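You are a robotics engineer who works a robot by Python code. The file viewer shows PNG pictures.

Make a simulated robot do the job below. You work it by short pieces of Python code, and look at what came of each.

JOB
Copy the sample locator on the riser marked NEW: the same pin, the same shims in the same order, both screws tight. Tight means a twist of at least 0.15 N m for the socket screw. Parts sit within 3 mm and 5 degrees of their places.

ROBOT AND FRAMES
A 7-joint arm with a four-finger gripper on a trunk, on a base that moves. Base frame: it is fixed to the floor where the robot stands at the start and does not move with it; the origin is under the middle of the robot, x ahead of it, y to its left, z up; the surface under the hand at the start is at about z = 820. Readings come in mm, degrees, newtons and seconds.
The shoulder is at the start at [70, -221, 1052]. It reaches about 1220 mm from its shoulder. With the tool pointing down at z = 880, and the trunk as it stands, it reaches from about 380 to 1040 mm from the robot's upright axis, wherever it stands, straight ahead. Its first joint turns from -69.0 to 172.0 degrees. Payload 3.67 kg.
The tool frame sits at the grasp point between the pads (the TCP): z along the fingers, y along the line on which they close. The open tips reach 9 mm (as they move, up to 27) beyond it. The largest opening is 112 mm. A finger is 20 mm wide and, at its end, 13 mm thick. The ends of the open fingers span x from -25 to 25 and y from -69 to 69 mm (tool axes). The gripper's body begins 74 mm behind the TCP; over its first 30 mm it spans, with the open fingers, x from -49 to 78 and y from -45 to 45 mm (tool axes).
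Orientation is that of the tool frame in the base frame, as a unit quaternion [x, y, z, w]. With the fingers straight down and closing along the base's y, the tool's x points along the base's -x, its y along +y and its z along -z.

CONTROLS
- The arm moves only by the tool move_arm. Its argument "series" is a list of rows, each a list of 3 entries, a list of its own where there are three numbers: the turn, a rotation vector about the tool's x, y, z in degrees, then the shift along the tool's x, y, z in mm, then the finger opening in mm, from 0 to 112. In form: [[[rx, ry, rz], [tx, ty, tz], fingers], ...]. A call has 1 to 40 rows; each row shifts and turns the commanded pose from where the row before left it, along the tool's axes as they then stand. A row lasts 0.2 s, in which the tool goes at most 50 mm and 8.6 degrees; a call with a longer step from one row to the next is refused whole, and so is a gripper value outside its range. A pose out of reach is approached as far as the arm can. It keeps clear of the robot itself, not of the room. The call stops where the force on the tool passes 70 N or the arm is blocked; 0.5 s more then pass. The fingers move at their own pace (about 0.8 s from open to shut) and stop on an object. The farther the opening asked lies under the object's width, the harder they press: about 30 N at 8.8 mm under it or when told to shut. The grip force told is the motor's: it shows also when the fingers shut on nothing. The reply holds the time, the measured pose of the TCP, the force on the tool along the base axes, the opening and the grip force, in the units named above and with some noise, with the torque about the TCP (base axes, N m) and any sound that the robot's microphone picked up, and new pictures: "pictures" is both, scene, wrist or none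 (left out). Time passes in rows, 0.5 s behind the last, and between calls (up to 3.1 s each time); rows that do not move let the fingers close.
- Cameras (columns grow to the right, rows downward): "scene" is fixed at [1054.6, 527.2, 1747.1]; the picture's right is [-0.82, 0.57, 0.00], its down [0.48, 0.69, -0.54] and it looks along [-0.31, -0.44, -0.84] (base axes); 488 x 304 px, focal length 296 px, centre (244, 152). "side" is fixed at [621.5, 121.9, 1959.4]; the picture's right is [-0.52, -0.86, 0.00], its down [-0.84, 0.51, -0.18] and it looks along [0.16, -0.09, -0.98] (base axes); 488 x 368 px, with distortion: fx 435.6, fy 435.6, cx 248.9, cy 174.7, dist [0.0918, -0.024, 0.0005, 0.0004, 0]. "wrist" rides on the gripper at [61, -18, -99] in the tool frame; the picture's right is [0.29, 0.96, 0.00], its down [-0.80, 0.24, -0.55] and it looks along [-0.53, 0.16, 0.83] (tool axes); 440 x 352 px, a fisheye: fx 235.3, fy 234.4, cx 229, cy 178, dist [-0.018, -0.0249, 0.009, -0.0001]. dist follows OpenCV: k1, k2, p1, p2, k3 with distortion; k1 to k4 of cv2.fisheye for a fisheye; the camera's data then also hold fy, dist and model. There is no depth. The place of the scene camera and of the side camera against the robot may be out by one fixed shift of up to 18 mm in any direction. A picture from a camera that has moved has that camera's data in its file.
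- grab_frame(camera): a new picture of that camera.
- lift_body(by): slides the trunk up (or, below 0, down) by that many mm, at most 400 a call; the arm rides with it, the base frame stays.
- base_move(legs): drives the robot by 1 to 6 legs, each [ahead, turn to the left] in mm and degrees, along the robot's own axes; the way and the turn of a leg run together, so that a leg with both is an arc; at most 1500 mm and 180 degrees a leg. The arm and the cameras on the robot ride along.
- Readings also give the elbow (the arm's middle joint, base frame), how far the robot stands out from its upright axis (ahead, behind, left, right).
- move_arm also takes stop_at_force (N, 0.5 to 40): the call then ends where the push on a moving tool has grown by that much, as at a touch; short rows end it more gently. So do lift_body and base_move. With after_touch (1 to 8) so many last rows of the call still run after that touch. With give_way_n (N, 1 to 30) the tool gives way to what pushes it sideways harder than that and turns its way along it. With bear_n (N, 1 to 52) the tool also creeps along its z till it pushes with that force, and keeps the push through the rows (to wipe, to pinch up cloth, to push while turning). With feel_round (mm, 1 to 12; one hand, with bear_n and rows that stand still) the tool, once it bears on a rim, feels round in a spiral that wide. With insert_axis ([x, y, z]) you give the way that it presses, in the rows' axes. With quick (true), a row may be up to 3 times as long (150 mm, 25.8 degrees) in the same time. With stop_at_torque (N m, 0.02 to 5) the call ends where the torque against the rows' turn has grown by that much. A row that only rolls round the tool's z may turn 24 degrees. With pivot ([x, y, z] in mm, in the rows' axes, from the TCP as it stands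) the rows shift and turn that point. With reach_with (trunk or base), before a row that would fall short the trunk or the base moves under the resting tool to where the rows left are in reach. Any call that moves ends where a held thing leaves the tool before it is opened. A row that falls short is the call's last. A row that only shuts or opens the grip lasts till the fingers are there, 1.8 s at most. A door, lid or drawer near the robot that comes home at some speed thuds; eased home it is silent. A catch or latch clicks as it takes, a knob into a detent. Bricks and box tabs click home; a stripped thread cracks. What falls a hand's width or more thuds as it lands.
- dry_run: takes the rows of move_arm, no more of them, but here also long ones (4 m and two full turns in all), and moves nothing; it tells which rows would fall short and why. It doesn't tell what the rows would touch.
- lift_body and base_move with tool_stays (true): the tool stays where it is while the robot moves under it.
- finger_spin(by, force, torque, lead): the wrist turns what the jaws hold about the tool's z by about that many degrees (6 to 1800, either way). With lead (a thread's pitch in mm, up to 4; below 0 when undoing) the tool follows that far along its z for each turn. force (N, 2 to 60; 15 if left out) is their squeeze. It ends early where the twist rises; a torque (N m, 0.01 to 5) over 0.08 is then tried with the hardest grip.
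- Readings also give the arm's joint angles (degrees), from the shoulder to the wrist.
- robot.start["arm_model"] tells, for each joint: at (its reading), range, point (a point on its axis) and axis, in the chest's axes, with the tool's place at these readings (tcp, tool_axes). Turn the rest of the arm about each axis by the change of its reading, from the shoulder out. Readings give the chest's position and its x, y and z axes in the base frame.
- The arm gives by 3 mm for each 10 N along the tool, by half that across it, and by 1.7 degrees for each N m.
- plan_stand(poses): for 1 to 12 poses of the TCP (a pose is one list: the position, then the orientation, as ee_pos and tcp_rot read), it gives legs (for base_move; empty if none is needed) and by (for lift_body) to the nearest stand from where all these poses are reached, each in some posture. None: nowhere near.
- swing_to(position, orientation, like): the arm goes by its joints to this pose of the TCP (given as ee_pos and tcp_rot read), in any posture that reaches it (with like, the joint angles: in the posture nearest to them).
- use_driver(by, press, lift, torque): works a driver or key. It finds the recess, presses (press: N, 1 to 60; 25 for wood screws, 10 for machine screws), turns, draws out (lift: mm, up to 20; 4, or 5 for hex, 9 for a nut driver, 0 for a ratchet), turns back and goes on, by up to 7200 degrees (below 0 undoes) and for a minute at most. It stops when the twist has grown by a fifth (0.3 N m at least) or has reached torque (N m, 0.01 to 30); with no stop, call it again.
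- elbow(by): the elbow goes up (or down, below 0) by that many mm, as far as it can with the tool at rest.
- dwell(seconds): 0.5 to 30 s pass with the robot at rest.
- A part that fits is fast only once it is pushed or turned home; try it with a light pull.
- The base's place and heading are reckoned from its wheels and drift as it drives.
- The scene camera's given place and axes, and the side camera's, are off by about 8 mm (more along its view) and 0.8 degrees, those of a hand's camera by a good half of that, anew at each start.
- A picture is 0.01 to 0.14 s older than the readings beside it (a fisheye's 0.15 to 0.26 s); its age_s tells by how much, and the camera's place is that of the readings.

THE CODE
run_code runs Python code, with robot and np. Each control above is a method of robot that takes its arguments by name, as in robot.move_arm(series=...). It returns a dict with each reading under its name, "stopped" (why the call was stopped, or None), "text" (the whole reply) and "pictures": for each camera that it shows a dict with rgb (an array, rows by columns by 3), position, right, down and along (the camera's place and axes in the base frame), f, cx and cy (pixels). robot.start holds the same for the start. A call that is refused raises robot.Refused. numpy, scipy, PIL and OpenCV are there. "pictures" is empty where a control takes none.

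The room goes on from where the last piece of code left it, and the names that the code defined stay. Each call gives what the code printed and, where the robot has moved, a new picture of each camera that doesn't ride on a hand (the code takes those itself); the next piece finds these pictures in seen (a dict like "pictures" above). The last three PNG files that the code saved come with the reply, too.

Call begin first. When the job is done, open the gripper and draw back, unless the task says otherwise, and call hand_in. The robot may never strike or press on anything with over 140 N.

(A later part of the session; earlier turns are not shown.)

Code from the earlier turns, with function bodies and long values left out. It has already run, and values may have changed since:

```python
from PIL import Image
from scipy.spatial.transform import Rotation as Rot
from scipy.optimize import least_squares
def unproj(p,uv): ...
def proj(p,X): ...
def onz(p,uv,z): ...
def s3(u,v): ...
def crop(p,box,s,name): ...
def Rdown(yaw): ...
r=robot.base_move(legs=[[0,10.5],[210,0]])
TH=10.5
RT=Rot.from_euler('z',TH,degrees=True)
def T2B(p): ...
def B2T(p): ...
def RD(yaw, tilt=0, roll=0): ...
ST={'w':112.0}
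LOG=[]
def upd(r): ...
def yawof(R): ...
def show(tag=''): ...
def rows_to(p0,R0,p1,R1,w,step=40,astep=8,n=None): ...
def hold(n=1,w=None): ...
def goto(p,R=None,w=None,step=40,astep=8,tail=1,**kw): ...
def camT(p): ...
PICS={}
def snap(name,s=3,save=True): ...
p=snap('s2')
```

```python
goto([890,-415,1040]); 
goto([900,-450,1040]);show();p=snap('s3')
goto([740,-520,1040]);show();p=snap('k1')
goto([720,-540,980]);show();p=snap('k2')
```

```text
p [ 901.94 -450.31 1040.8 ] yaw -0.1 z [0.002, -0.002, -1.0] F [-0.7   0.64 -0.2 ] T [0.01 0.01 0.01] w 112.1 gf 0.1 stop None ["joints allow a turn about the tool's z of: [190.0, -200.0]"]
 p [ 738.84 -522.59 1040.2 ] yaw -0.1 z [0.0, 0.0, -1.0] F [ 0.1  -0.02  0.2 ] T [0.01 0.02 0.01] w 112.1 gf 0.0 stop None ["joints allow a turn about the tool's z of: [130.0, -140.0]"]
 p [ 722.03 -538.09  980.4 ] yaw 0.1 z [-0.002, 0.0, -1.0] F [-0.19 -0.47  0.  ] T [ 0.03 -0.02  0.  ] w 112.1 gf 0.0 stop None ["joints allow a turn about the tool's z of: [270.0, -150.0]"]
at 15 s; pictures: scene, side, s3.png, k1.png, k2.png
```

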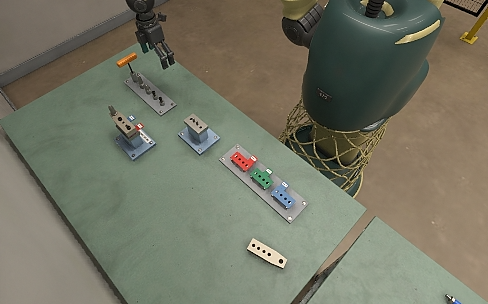

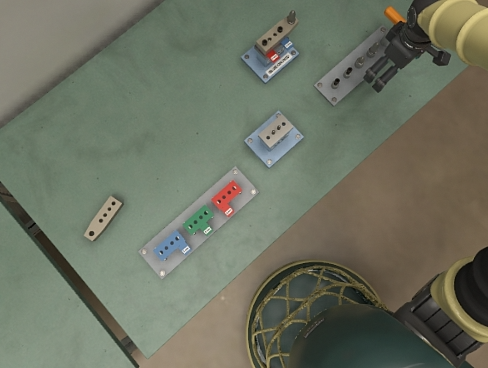

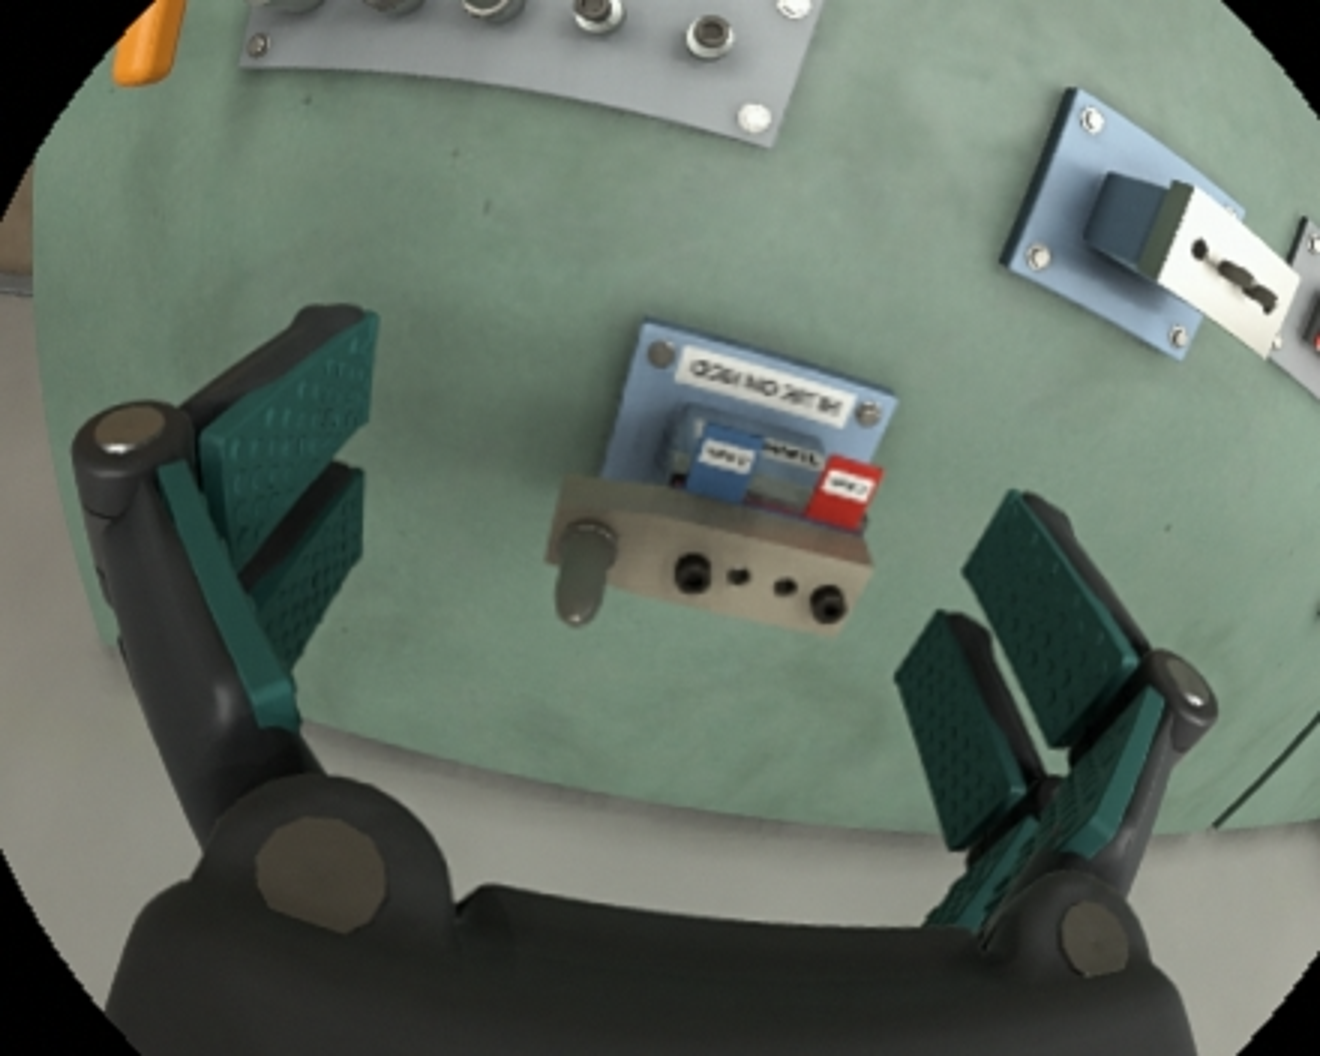

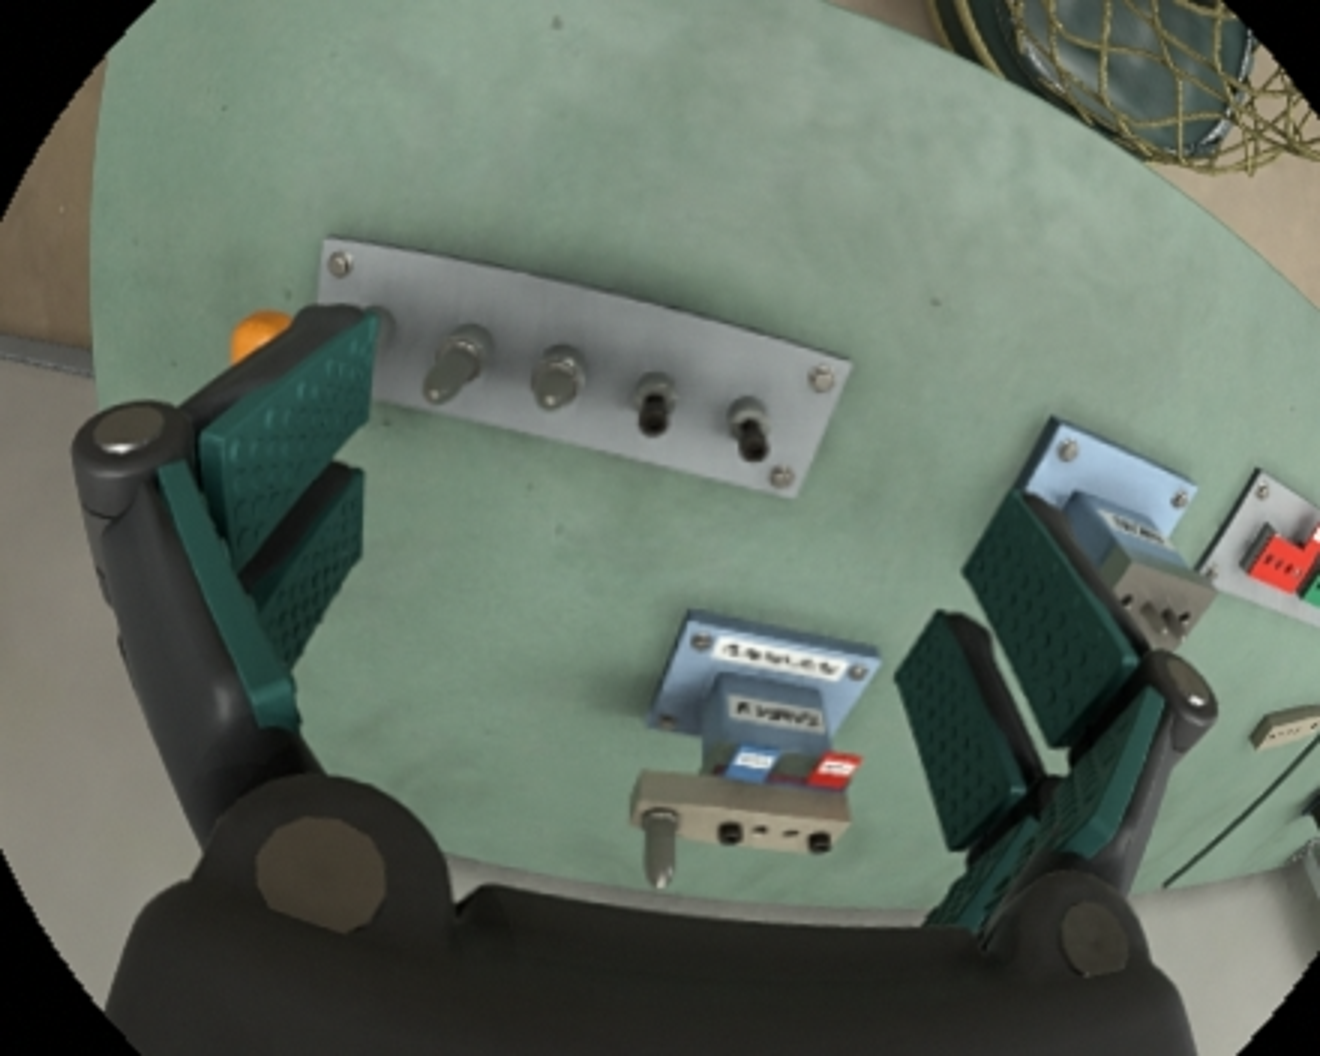

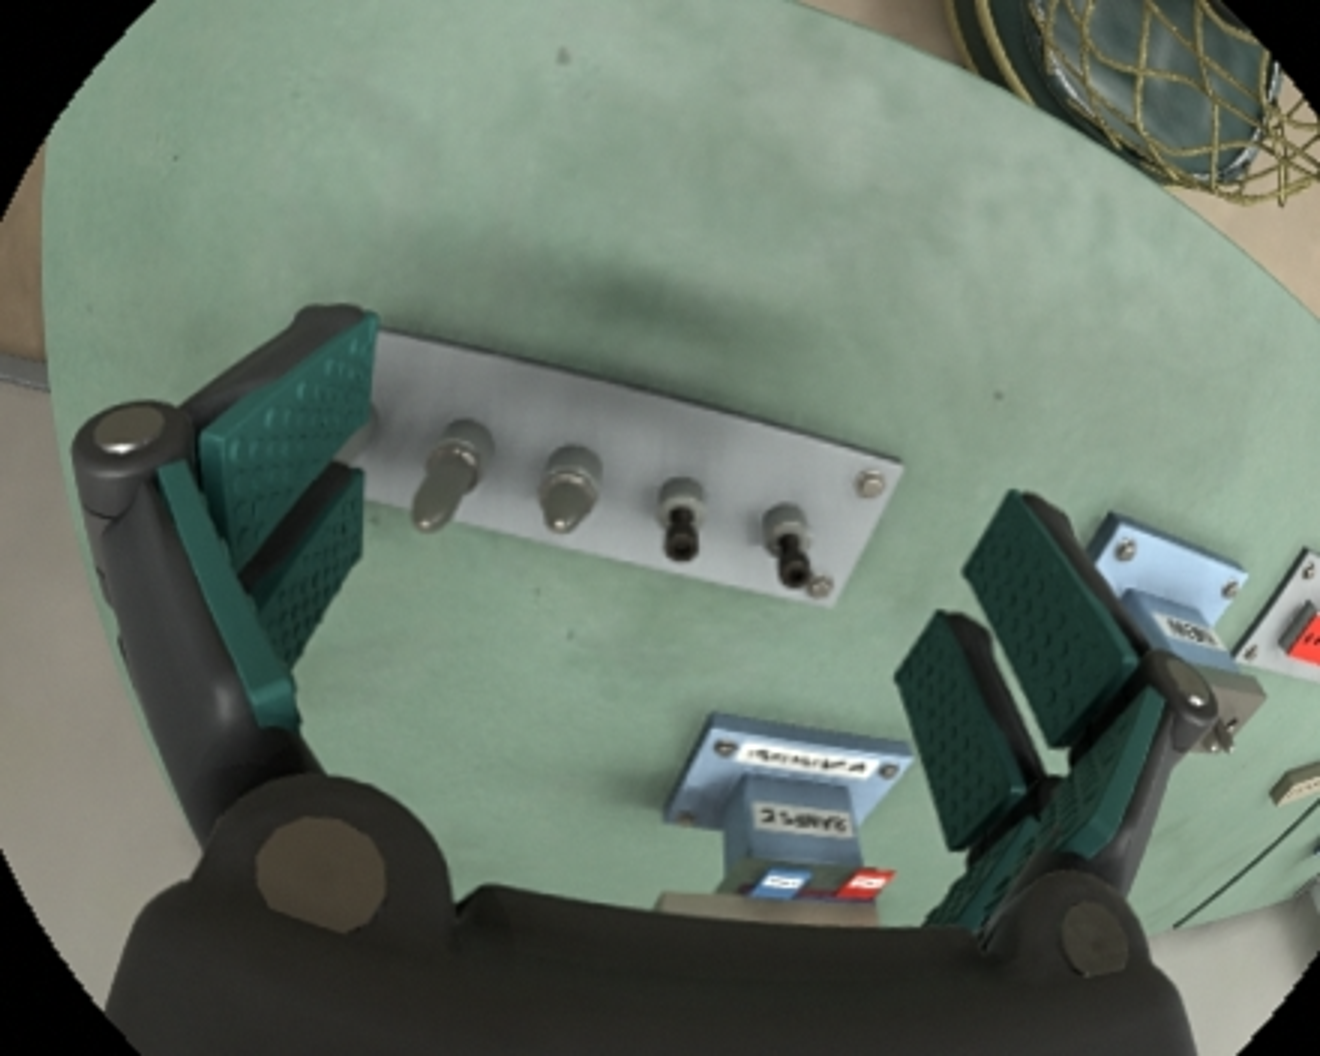

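```python
for i in range(5):
    upd(robot.dwell(seconds=0.5)); show()
for i in range(3):
    upd(robot.move_arm(series=hold(2))); show()
p=snap('t',save=False)
print(ST['R'].inv().apply(p['position']-ST['p']), ST['R'].inv().apply([p['right'],p['down'],p['along']]).round(4).tolist())
print(robot.grab_frame(camera='wrist').keys())
```

```text
p [ 721.99 -537.78  980.7 ] yaw 0.1 z [-0.002, 0.0, -1.0] F [0.29 0.46 0.1 ] T [ 0.02 -0.04  0.  ] w 112.1 gf 0.0 stop None ['mean force: [0.06, 0.0, -0.11]']
 p [ 721.97 -537.88  980.6 ] yaw 0.1 z [-0.002, 0.0, -1.0] F [ 0.01 -0.51 -0.1 ] T [-0.02  0.02  0.  ] w 112.1 gf 0.1 stop None ['mean force: [-0.24, 0.0, -0.08]']
 p [ 721.97 -537.88  980.6 ] yaw 0.1 z [-0.002, 0.0, -1.0] F [0.45 0.22 0.3 ] T [0.   0.   0.03] w 112.1 gf 0.1 stop None ['mean force: [-0.15, -0.32, -0.28]']
 p [ 721.97 -537.88  980.6 ] yaw 0.1 z [-0.002, 0.0, -1.0] F [-0.26  0.25 -0.3 ] T [ 0.01  0.01 -0.01] w 112.1 gf 0.0 stop None ['mean force: [0.26, 0.17, -0.16]']
 p [ 721.97 -537.88  980.6 ] yaw 0.1 z [-0.002, 0.0, -1.0] F [ 0.2  -0.55  0.7 ] T [ 0.02 -0.    0.  ] w 112.1 gf 0.1 stop None ['mean force: [-0.22, -0.1, -0.29]']
 p [ 721.78 -539.98  979.5 ] yaw -0.1 z [-0.002, 0.0, -1.0] F [-0.25 -0.26  0.5 ] T [-0.01 -0.01 -0.02] w 112.1 gf 0.1 stop None ['mean force: [0.3, -0.01, -0.27]', "joints allow a turn about the tool's z of: [270.0, -150.0]"]
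 p [ 721.94 -539.7   979.4 ] yaw 0.1 z [-0.002, 0.0, -1.0] F [-0.31 -0.04 -0.7 ] T [-0.   -0.01  0.01] w 112.1 gf 0.1 stop None ['mean force: [0.04, -0.48, 0.0]', "joints allow a turn about the tool's z of: [270.0, -150.0]"]
 p [ 721.94 -539.7   979.4 ] yaw 0.1 z [-0.002, 0.0, -1.0] F [-0.53 -0.11 -0.6 ] T [-0.02  0.    0.01] w 112.1 gf 0.1 stop None ['mean force: [0.02, 0.2, -0.14]', "joints allow a turn about the tool's z of: [270.0, -150.0]"]
[ 61.04 -17.53 -99.48] [[0.2861, 0.9581, 0.0006], [-0.7987, 0.2389, -0.5523], [-0.5294, 0.1575, 0.8337]]
dict_keys(['stopped', 'text', 'taken', 'pictures'])
at 20 s; pictures: scene, side
```

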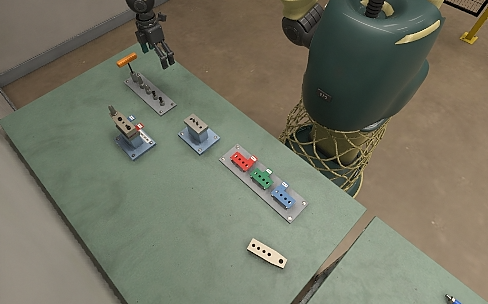

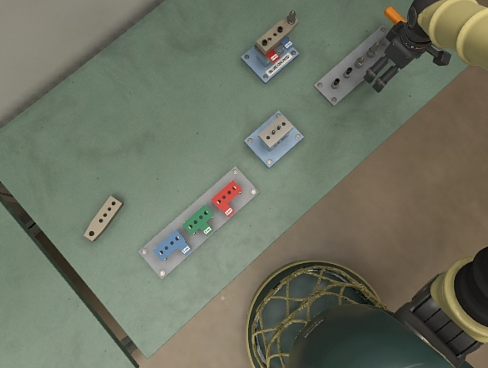

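```python
def view(name,c,yaw,z,ahead=30,tilt=0,side=0,save=True):
    off=Rot.from_euler('z',yaw,degrees=True).apply([-ahead,side,0])
    goto([c[0]+off[0],c[1]+off[1],z],RD(yaw,tilt),tail=3); 
    upd(robot.dwell(seconds=0.5)); show(name); print(ST['r']['joint angles'])
    return snap(name,save=save)
goto([720,-480,1040])
NEW=[795,-255]
goto([760,-255,1040])
view('n1',NEW,0,1020,60)
view('n2',NEW,0,960,20)
view('n3',NEW,90,970,30)
```

```text
n1 p [ 757.18 -271.63 1040.1 ] yaw -0.2 z [0.002, 0.002, -1.0] F [0.68 0.38 1.2 ] T [0.01 0.01 0.02] w 112.1 gf 0.0 stop None ['mean force: [-0.08, 0.13, 0.23]']
[169.7, -13.5, -15.0, 125.1, 20.6, -49.8, -26.4]
n2 p [ 775.69 -254.62  960.8 ] yaw 0.6 z [0.002, -0.0, -1.0] F [ 0.2  -0.04  1.  ] T [-0.01 -0.01  0.02] w 112.1 gf 0.1 stop None ['mean force: [-0.3, 0.1, -0.37]']
[162.0, -12.3, -11.7, 126.4, 23.8, -40.3, -26.8]
n3 p [ 795.22 -283.67  969.8 ] yaw 89.7 z [0.001, -0.004, -1.0] F [-0.2   0.55 -0.5 ] T [-0.03  0.02  0.  ] w 112.1 gf 0.1 stop None ['mean force: [-0.45, -0.1, 0.02]']
[163.5, 9.3, -1.8, 123.3, -13.2, -40.4, -84.0]
at 30 s; pictures: scene, side, n1.png, n2.png, n3.png
```

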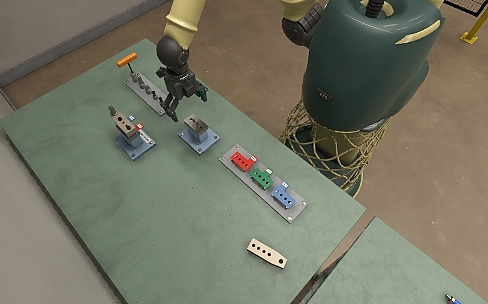

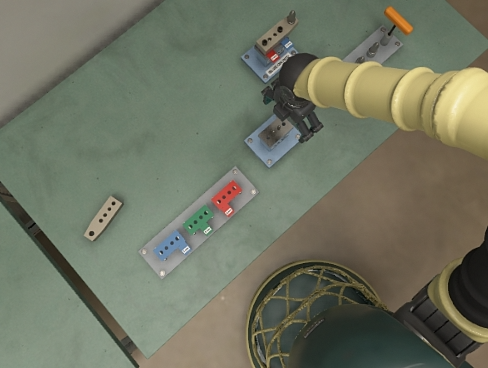

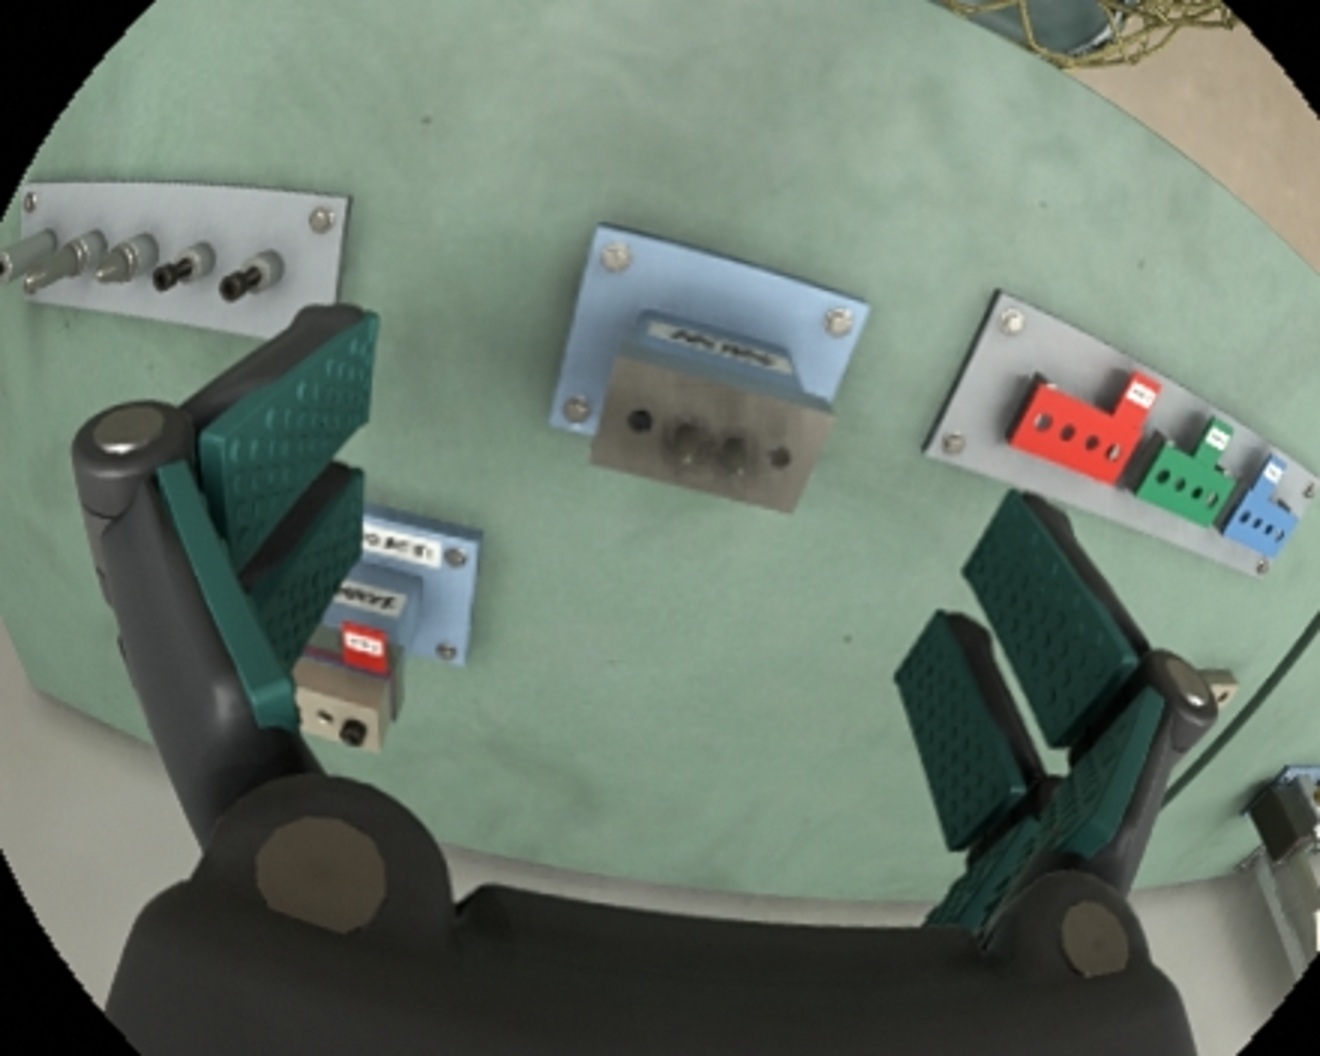

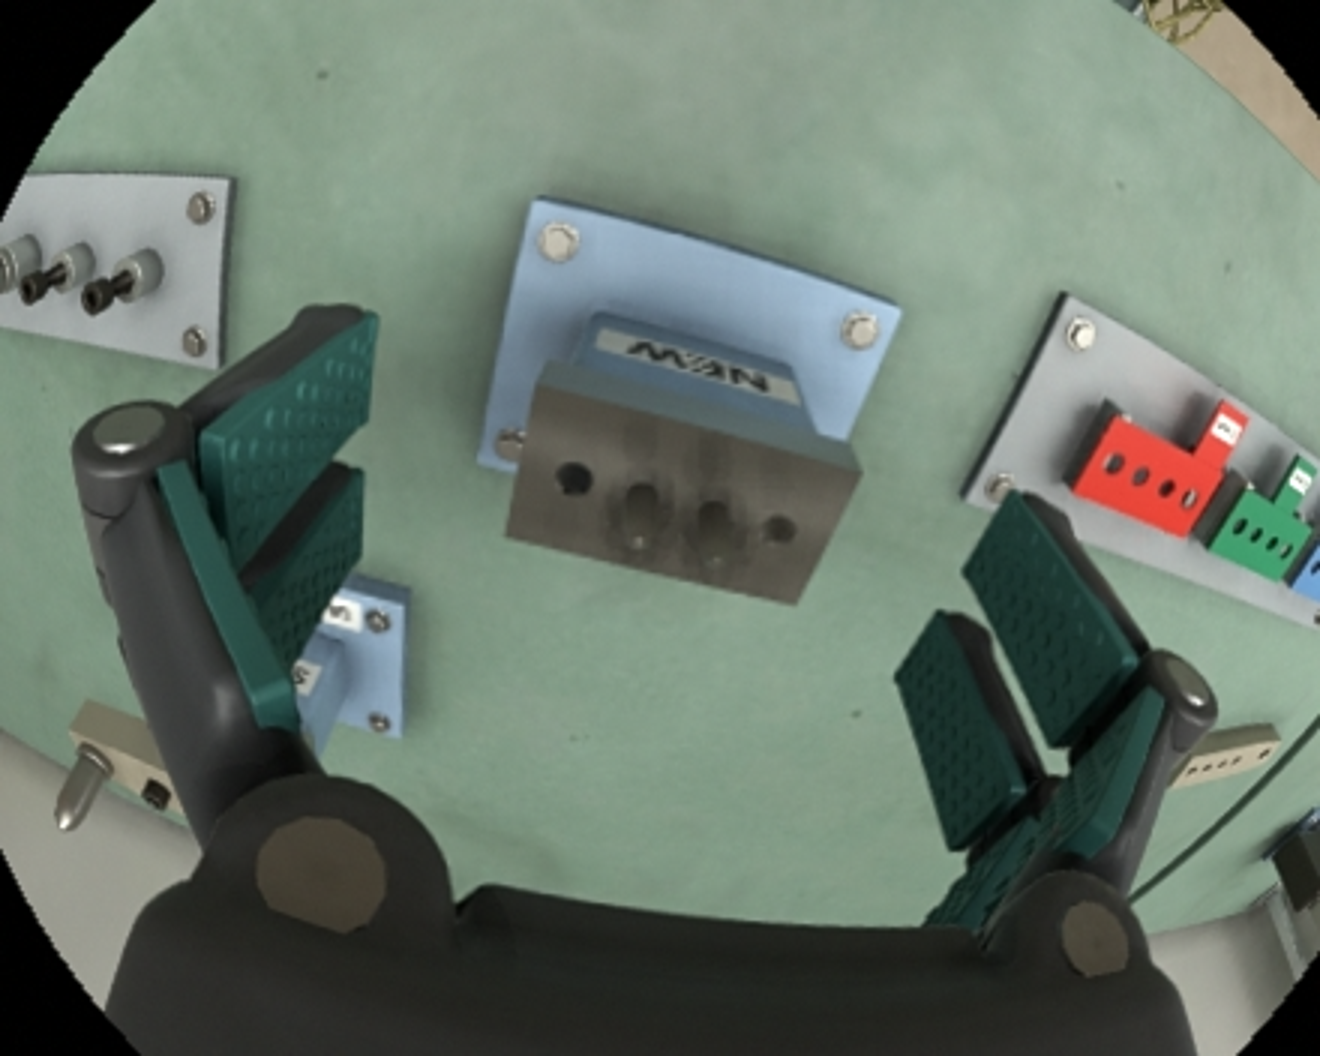

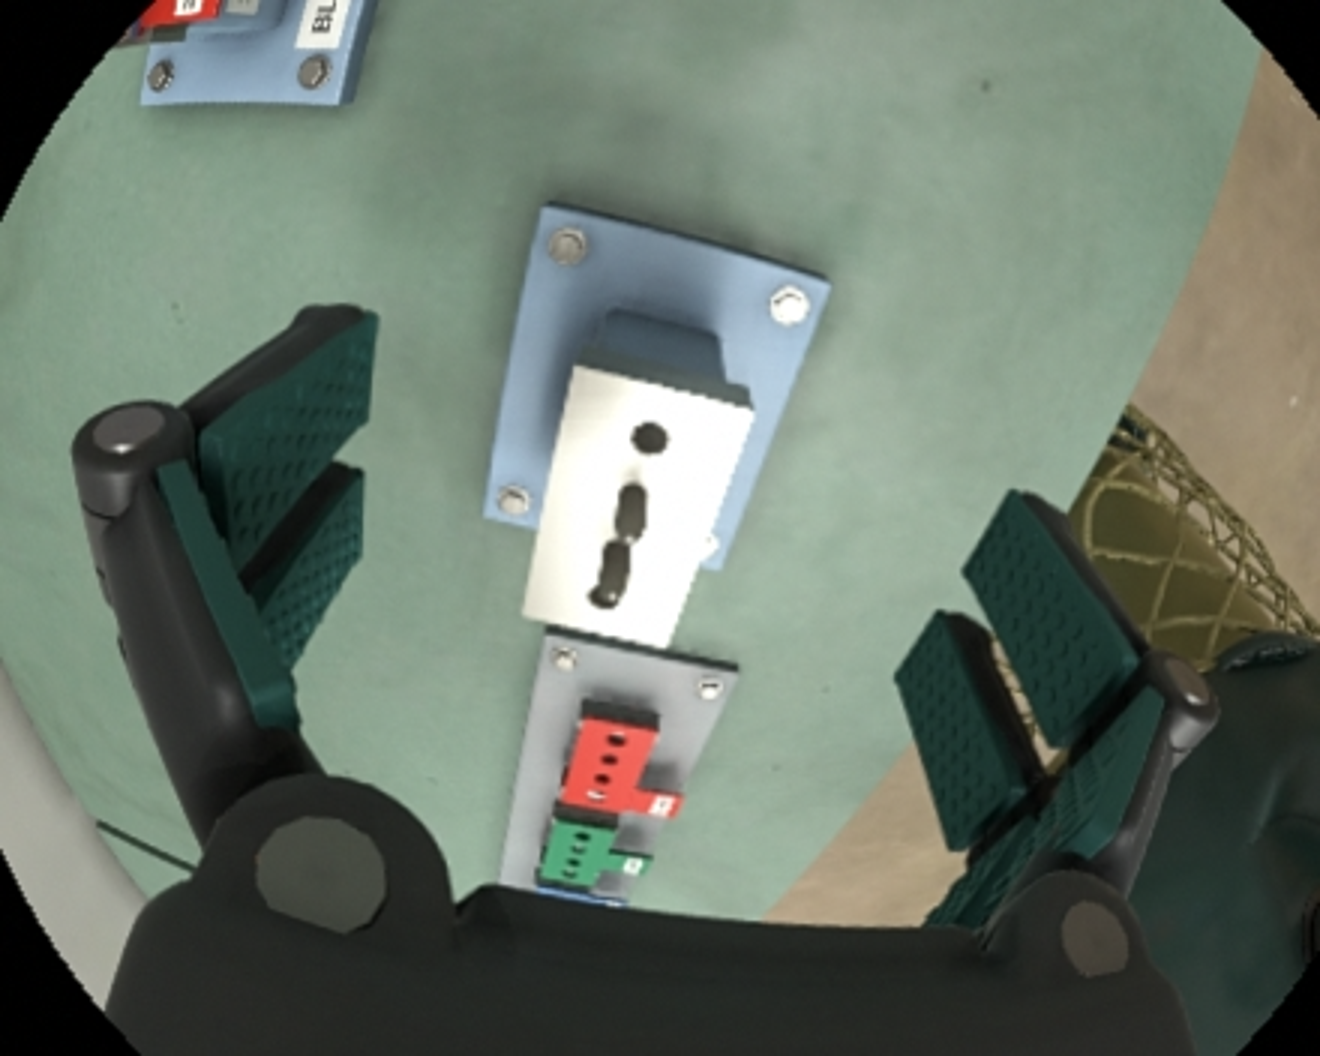

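```python
upd(robot.lift_body(by=170,tool_stays=True)); show(); print(ST['r']['joint angles'],ST['r']['chest position'])
view('n4',NEW,45,980,40)
view('n5',NEW,-45,970,30)
view('n6',NEW,-90,960,30)
```

```text
p [ 795.07 -283.94  969.6 ] yaw 89.7 z [0.001, -0.004, -1.0] F [ 0.39  0.44 -0.5 ] T [-0.03  0.03  0.  ] w 112.1 gf 0.1 stop None []
[146.3, 8.1, -3.0, 125.7, -14.9, -20.7, -82.7] [201.9, 38.8, 1218.7]
n4 p [ 766.49 -282.31  980.2 ] yaw 45.2 z [-0.002, 0.006, -1.0] F [-0.12  0.43  0.  ] T [-0.03 -0.04  0.  ] w 112.1 gf 0.0 stop None ['mean force: [-0.16, 0.32, 0.15]']
[148.5, 2.7, -6.8, 129.4, 4.7, -19.2, -56.9]
n5 p [ 773.44 -233.25  968.3 ] yaw -45.1 z [-0.005, -0.004, -1.0] F [-0.2   0.55 -0.5 ] T [ 0.01 -0.04 -0.02] w 112.1 gf 0.1 stop None ['mean force: [0.24, -0.3, -0.25]']
[145.2, -14.2, -9.9, 128.7, 44.8, -24.7, 2.6]
n6 p [ 796.4  -225.71  960.9 ] yaw -90.0 z [0.007, 0.004, -1.0] F [0.07 0.39 0.9 ] T [ 0.01 -0.01  0.  ] w 112.1 gf 0.1 stop None ['mean force: [-0.16, 0.19, -0.38]']
[143.6, -13.7, -9.0, 126.1, 43.9, -24.3, 49.8]
at 42 s; pictures: scene, side, n4.png, n5.png, n6.png
```

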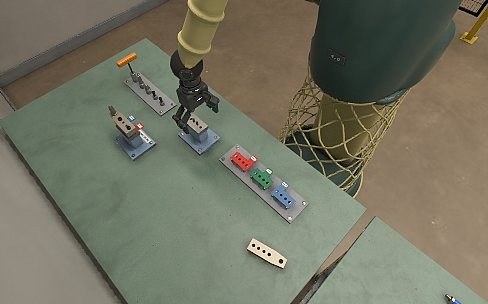

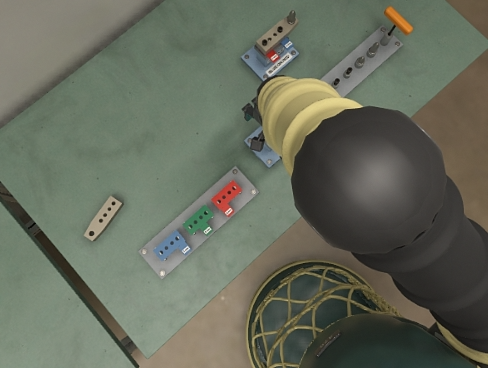

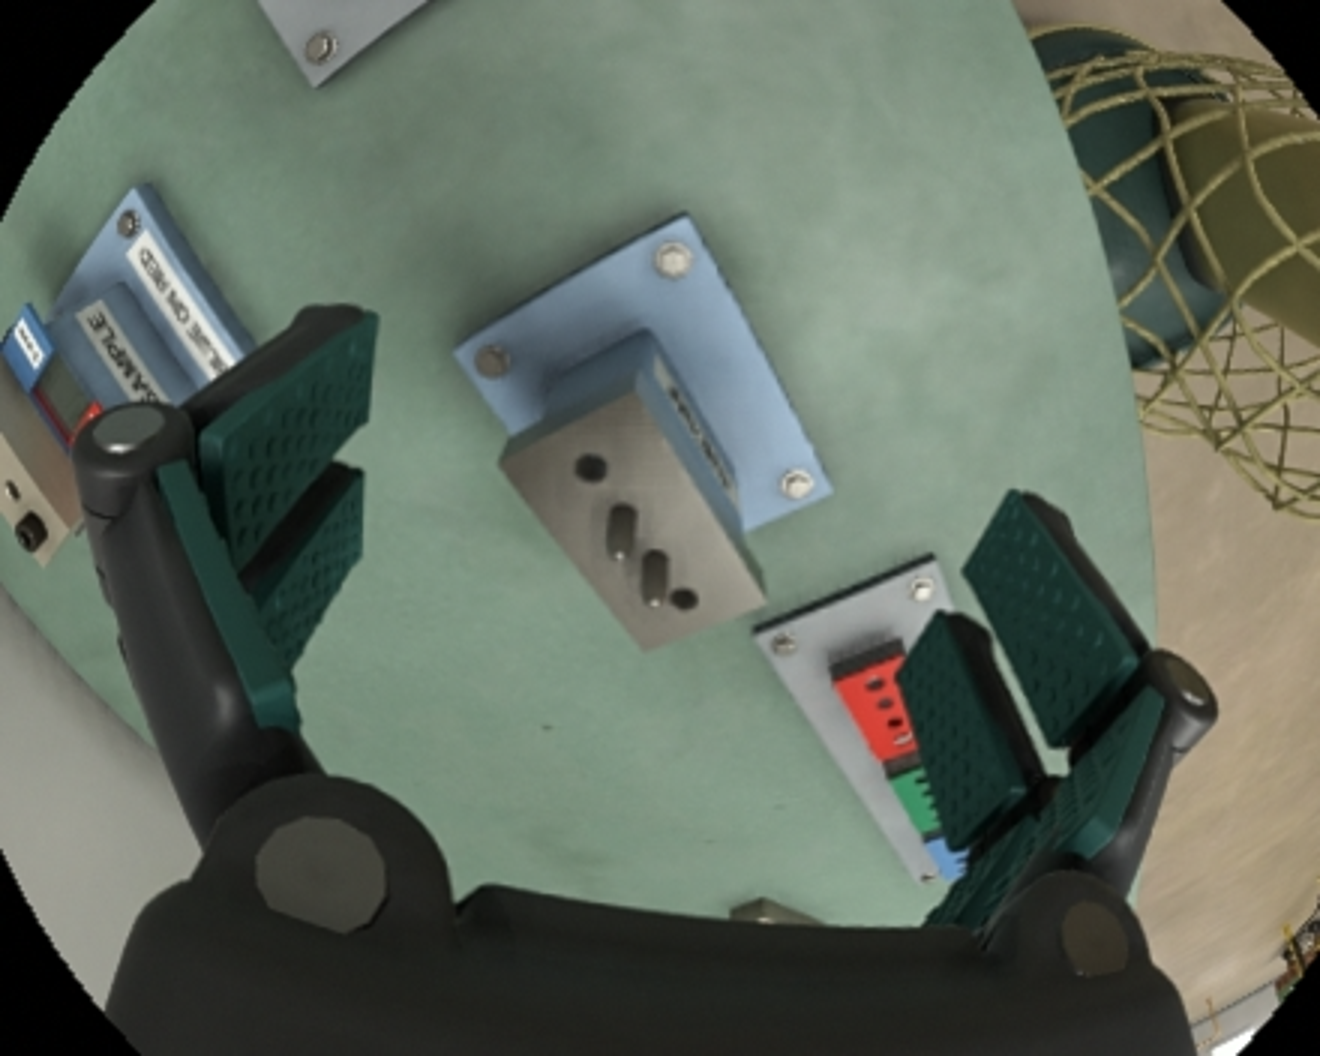

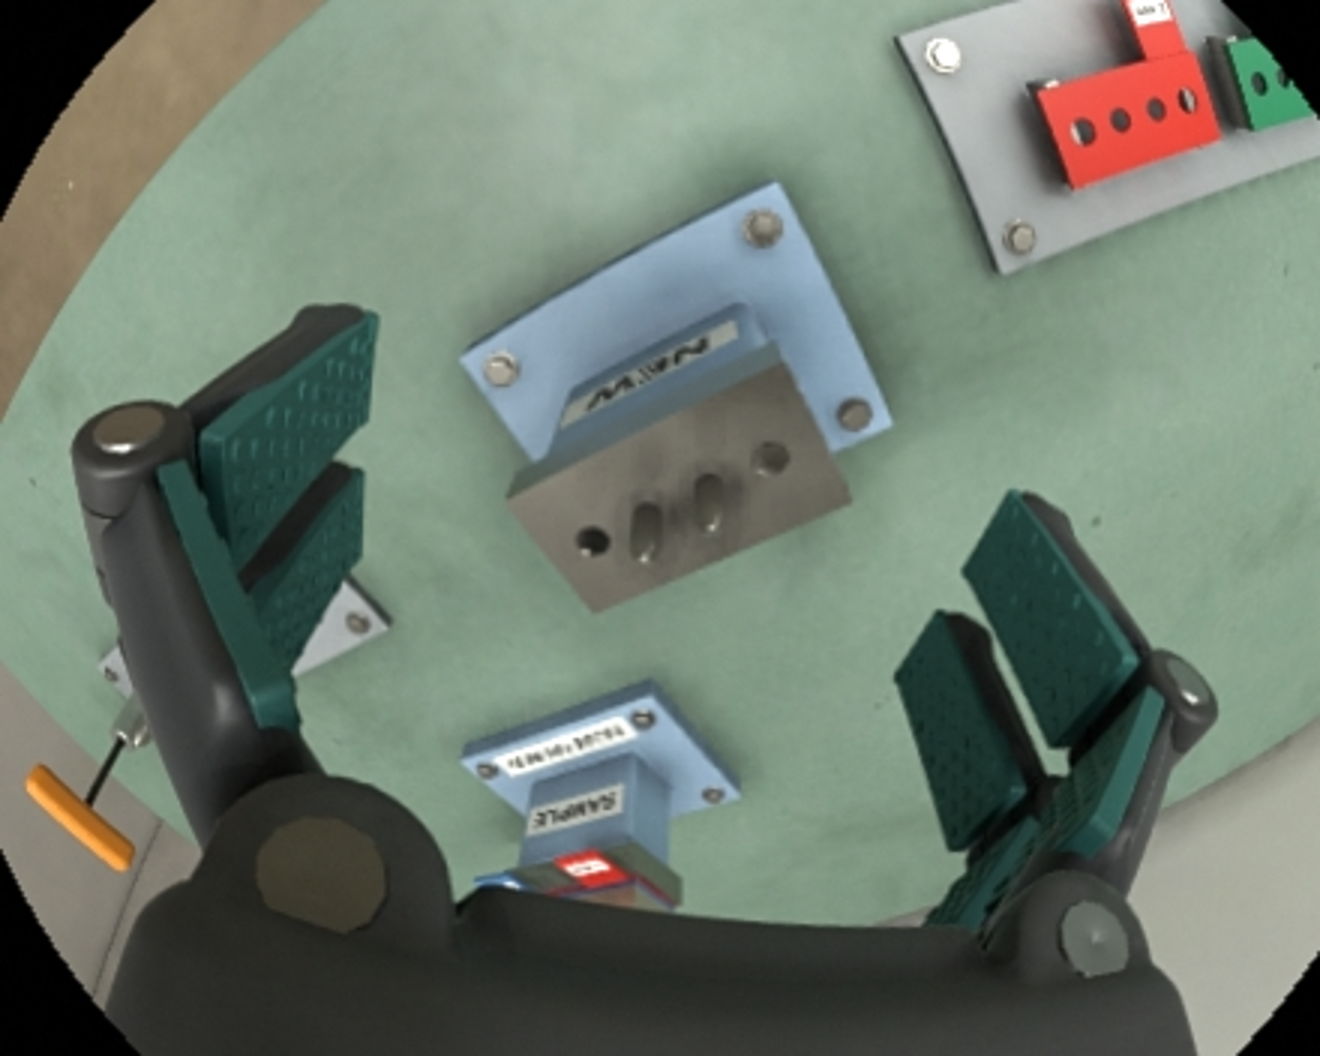

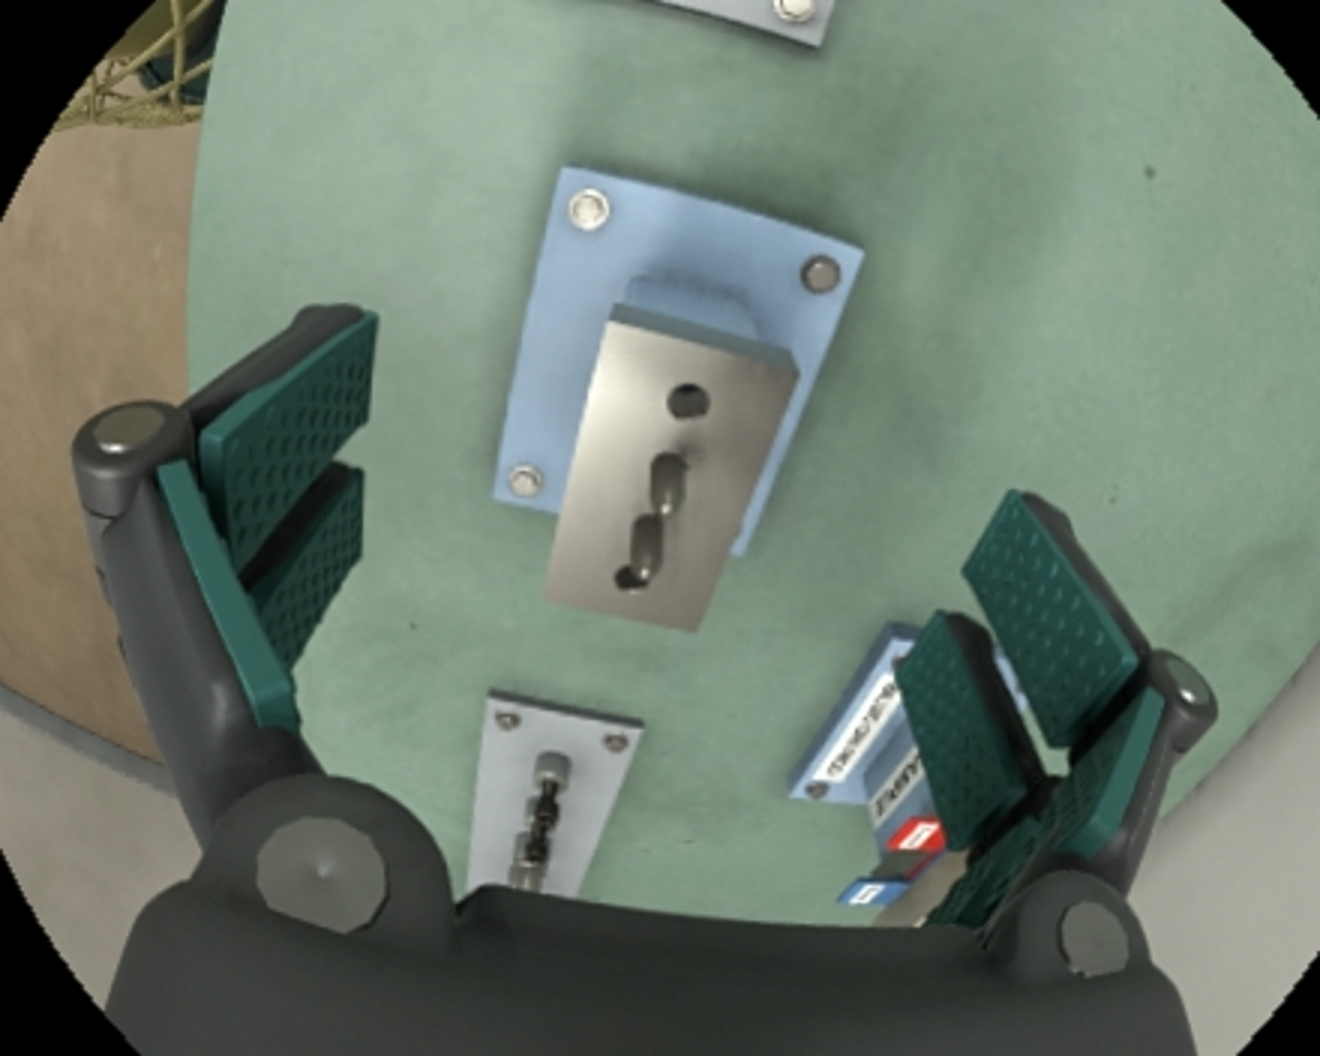

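```python
OBS={
'n1':dict(A=(616,358),B=(833,413),C=(795,513),D=(590,463),H1=(641,420),H2=(780,457),a=(599,226),b=(869,305),d=(551,426),ra=(348,199),sa=(1001,291),sd=(924,452)),
'n2':dict(A=(537,384),B=(862,472),C=(797,604),D=(505,536),H1=(574,479),H2=(779,529),a=(533,200),b=(901,309),d=(478,462),ra=(231,179),rd=(219,368),sa=(1066,294),sd=(964,498)),
'n3':dict(A=(752,408),D=(574,366),C=(524,614),B=(668,648),H1=(650,438),a=(830,285),d=(542,207),c=(485,516),b=(721,569),sa=(738,671)),
'n4':dict(A=(637,391),D=(499,463),C=(645,651),B=(766,600),H1=(591,467),H2=(684,598),a=(688,215),d=(454,352),b=(832,492),rd=(316,87),sa=(934,560),sd=(754,633)),
'n5':dict(A=(507,497),B=(783,361),C=(851,501),D=(597,613),H1=(593,541),H2=(771,459),a=(460,358),b=(778,182),c=(892,425),sa=(897,38),sd=(1002,274),rd=(391,626)),
'n6':dict(B=(610,321),C=(799,373),D=(696,632),A=(545,598),H2=(688,401),H1=(631,578),b=(563,167),c=(864,251),a=(494,497),d=(743,555),sd=(818,46),ra=(489,696),rd=(643,725)),
'k1':dict(ra=(851,361),rd=(797,497)),
'k2':dict(ra=(903,464),rd=(833,605)),
's1':dict(rd=(661,169),A=(1147,193),D=(1099,306),C=(1239,390),B=(1279,297),H1=(1155,267),a=(1018,86),d=(937,289),c=(1145,388)),
's2':dict(rd=(679,161),a=(1116,73),d=(1018,320),c=(1234,435)),
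}
HE=np.zeros(6)
def fix(p,he=None):
    he=HE if he is None else he
    q=dict(p); R=p['R']
    dR=R*Rot.from_rotvec(he[3:6],degrees=True)*R.inv()
    q['position']=p['position']+R.apply(he[:3])
    for k in ('right','down','along'): q[k]=dR.apply(p[k])
    return q
def tri(obs,he=None,sc=3):
    A=np.zeros((3,3));b=np.zeros(3)
    for n,uv in obs:
        p=fix(PICS[n],he); d=unproj(p,[(uv[0]+.5)/sc-.5,(uv[1]+.5)/sc-.5])[0]; M=np.eye(3)-np.outer(d,d); A+=M;b+=M@p['position']
    return np.linalg.solve(A,b)
def BA(OBS,free_pose=0):
    names=sorted({k for o in OBS.values() for k in o}); views=list(OBS)
    X0=np.array([tri([(v,OBS[v][k]) for v in OBS if k in OBS[v]]) for k in names])
    def res(x):
        he=x[:6];X=x[6:6+3*len(names)].reshape(-1,3);out=[]
        for j,v in enumerate(views):
            p=fix(PICS[v],he)
            if free_pose:
                e=x[6+3*len(names)+6*j:][:6]; p=fix(p,e); out.append(e/np.array([free_pose]*3+[free_pose*.2]*3)*0.3)
            ks=list(OBS[v]); out.append((proj(p,X[[names.index(k) for k in ks]])-np.array([s3(*OBS[v][k]) for k in ks])).ravel())
        out.append(he/np.array([5,5,5,.5,.5,.5])*0.3)
        return np.concatenate(out)
    x0=np.r_[HE,X0.ravel(),np.zeros(6*len(views) if free_pose else 0)]
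    s=least_squares(res,x0,loss='soft_l1',f_scale=0.5)
    print('rms',np.sqrt(np.mean(s.fun**2)),'he',s.x[:6])
    X=dict(zip(names,s.x[6:6+3*len(names)].reshape(-1,3)))
    for v in views:
        p=fix(PICS[v],s.x[:6]); e=np.array([proj(p,X[k])[0]-s3(*OBS[v][k]) for k in OBS[v]]); print(v,e.mean(0),e.std(0))
    if free_pose: print(s.x[6+3*len(names):].reshape(-1,6))
    return s.x[:6],X
he,X=BA(OBS)
for k in X: print(k,X[k])
he2,X2=BA(OBS,0.5)
for k in X: print(k,X2[k])
```

```text
rms 0.4598264583301996 he [  2.59  -0.29 -26.15  -0.67  -0.48  -0.34]
n1 [-0.14 -0.09] [0.43 0.46]
n2 [-0.19 -0.06] [0.17 0.23]
n3 [-0.15  0.13] [0.25 0.36]
n4 [ 0.33 -0.23] [0.37 0.42]
n5 [0.31 0.45] [0.32 0.42]
n6 [-0.15 -0.16] [0.28 0.26]
k1 [0.21 0.22] [0.29 0.09]
k2 [ 0.02 -0.37] [0.04 0.02]
s1 [0.41 0.41] [0.5  0.49]
s2 [-0.57 -0.6 ] [0.38 0.36]
A [ 776.71 -286.96  939.79]
B [ 775.55 -207.85  940.38]
C [ 818.67 -207.28  940.5 ]
D [ 819.92 -286.44  940.16]
H1 [ 797.85 -273.05  940.68]
H2 [ 797.3  -221.1   940.68]
a [ 749.16 -309.47  863.82]
b [ 747.67 -185.54  863.36]
c [ 845.82 -184.25  863.85]
d [ 847.63 -308.53  863.89]
ra [ 760.69 -430.03  854.75]
rd [ 838.67 -428.72  855.5 ]
sa [ 717.55 -124.12  855.82]
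sd [ 811.02 -122.76  855.21]
rms 0.2810185463522918 he [ 2.71  0.12 -0.38 -0.56 -0.52 -0.35]
n1 [-0.09 -0.13] [0.44 0.52]
n2 [-0.22 -0.1 ] [0.2  0.14]
n3 [-0.31  0.17] [0.29 0.42]
n4 [ 0.15 -0.34] [0.36 0.35]
n5 [0.51 0.52] [0.35 0.4 ]
n6 [-0.36 -0.2 ] [0.26 0.26]
k1 [0.28 0.22] [0.28 0.02]
k2 [ 0.   -0.29] [0.04 0.05]
s1 [0.45 0.61] [0.42 0.44]
s2 [-0.52 -0.52] [0.21 0.34]
[[ 0.27  0.   -0.66 -0.01  0.04  0.19]
 [ 0.02 -0.23  0.07 -0.01 -0.    0.01]
 [-0.07 -0.19 -0.18 -0.   -0.02  0.03]
 [ 0.13 -0.04  0.41  0.    0.01 -0.07]
 [-0.21  0.52  0.11 -0.01 -0.04 -0.04]
 [-0.16 -0.26  0.24  0.03  0.03 -0.01]
 [-0.03  0.16 -0.1  -0.04 -0.01  0.01]
 [ 0.13 -0.05  0.08  0.02  0.03 -0.01]
 [-0.16  0.59  0.07 -0.07 -0.09 -0.07]
 [ 0.12 -0.38 -0.14  0.08  0.03  0.01]]
A [ 776.8  -286.78  914.02]
B [ 775.68 -207.76  914.5 ]
C [ 818.77 -207.21  914.66]
D [ 820.03 -286.37  914.33]
H1 [ 797.95 -272.97  914.92]
H2 [ 797.41 -221.04  914.71]
a [ 749.27 -309.65  837.67]
b [ 747.72 -185.59  837.57]
c [ 845.85 -184.15  838.17]
d [ 847.76 -308.64  837.52]
ra [ 760.54 -430.3   829.15]
rd [ 838.71 -428.82  829.85]
sa [ 717.74 -124.37  830.18]
sd [ 810.92 -123.01  829.52]
at 42 s; pictures: none, as the robot has not moved
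```

```python
HE=he2.copy()
upd(robot.lift_body(by=-70,tool_stays=True))
def viewt(name,target,R,dist,xoff=-20):
    pos=np.array(target,float)-R.apply([xoff,0,dist])
    goto(pos,R,tail=3); upd(robot.dwell(seconds=0.5)); show(name); print(ST['r']['joint angles'])
    return snap(name)
goto([790,-240,990],RD(0))
viewt('n7',[797,-247,914],RD(0,0,28),75)
viewt('n8',[797,-247,914],RD(0,0,-28),75)
viewt('n9',[797,-247,914],RD(0,22,0),70)
```

```text
n7 p [ 776.76 -209.87  979.  ] yaw -0.2 z [-0.003, -0.466, -0.885] F [-0.34  0.37  0.7 ] T [ 0.03  0.02 -0.01] w 112.1 gf 0.0 stop None ['mean force: [0.14, 0.2, 0.01]']
[144.6, -3.7, 12.6, 126.5, -55.1, -39.4, 62.8]
n8 p [ 777.43 -283.62  981.5 ] yaw 0.2 z [0.003, 0.468, -0.884] F [0.56 0.3  0.2 ] T [-0.03 -0.02 -0.01] w 112.1 gf 0.1 stop None ['mean force: [-0.14, 0.23, -0.1]']
[148.3, 48.1, 7.7, 124.8, -34.3, -33.1, 12.7]
n9 p [ 805.04 -247.15  986.8 ] yaw 0.1 z [-0.38, -0.003, -0.925] F [ 0.14 -0.33 -0.1 ] T [0.   0.01 0.03] w 112.1 gf 0.0 stop None ['mean force: [0.02, 0.04, 0.12]']
[139.0, 20.2, 12.8, 113.0, -28.4, -55.6, 23.4]
at 55 s; pictures: scene, side, n7.png, n8.png, n9.png
```

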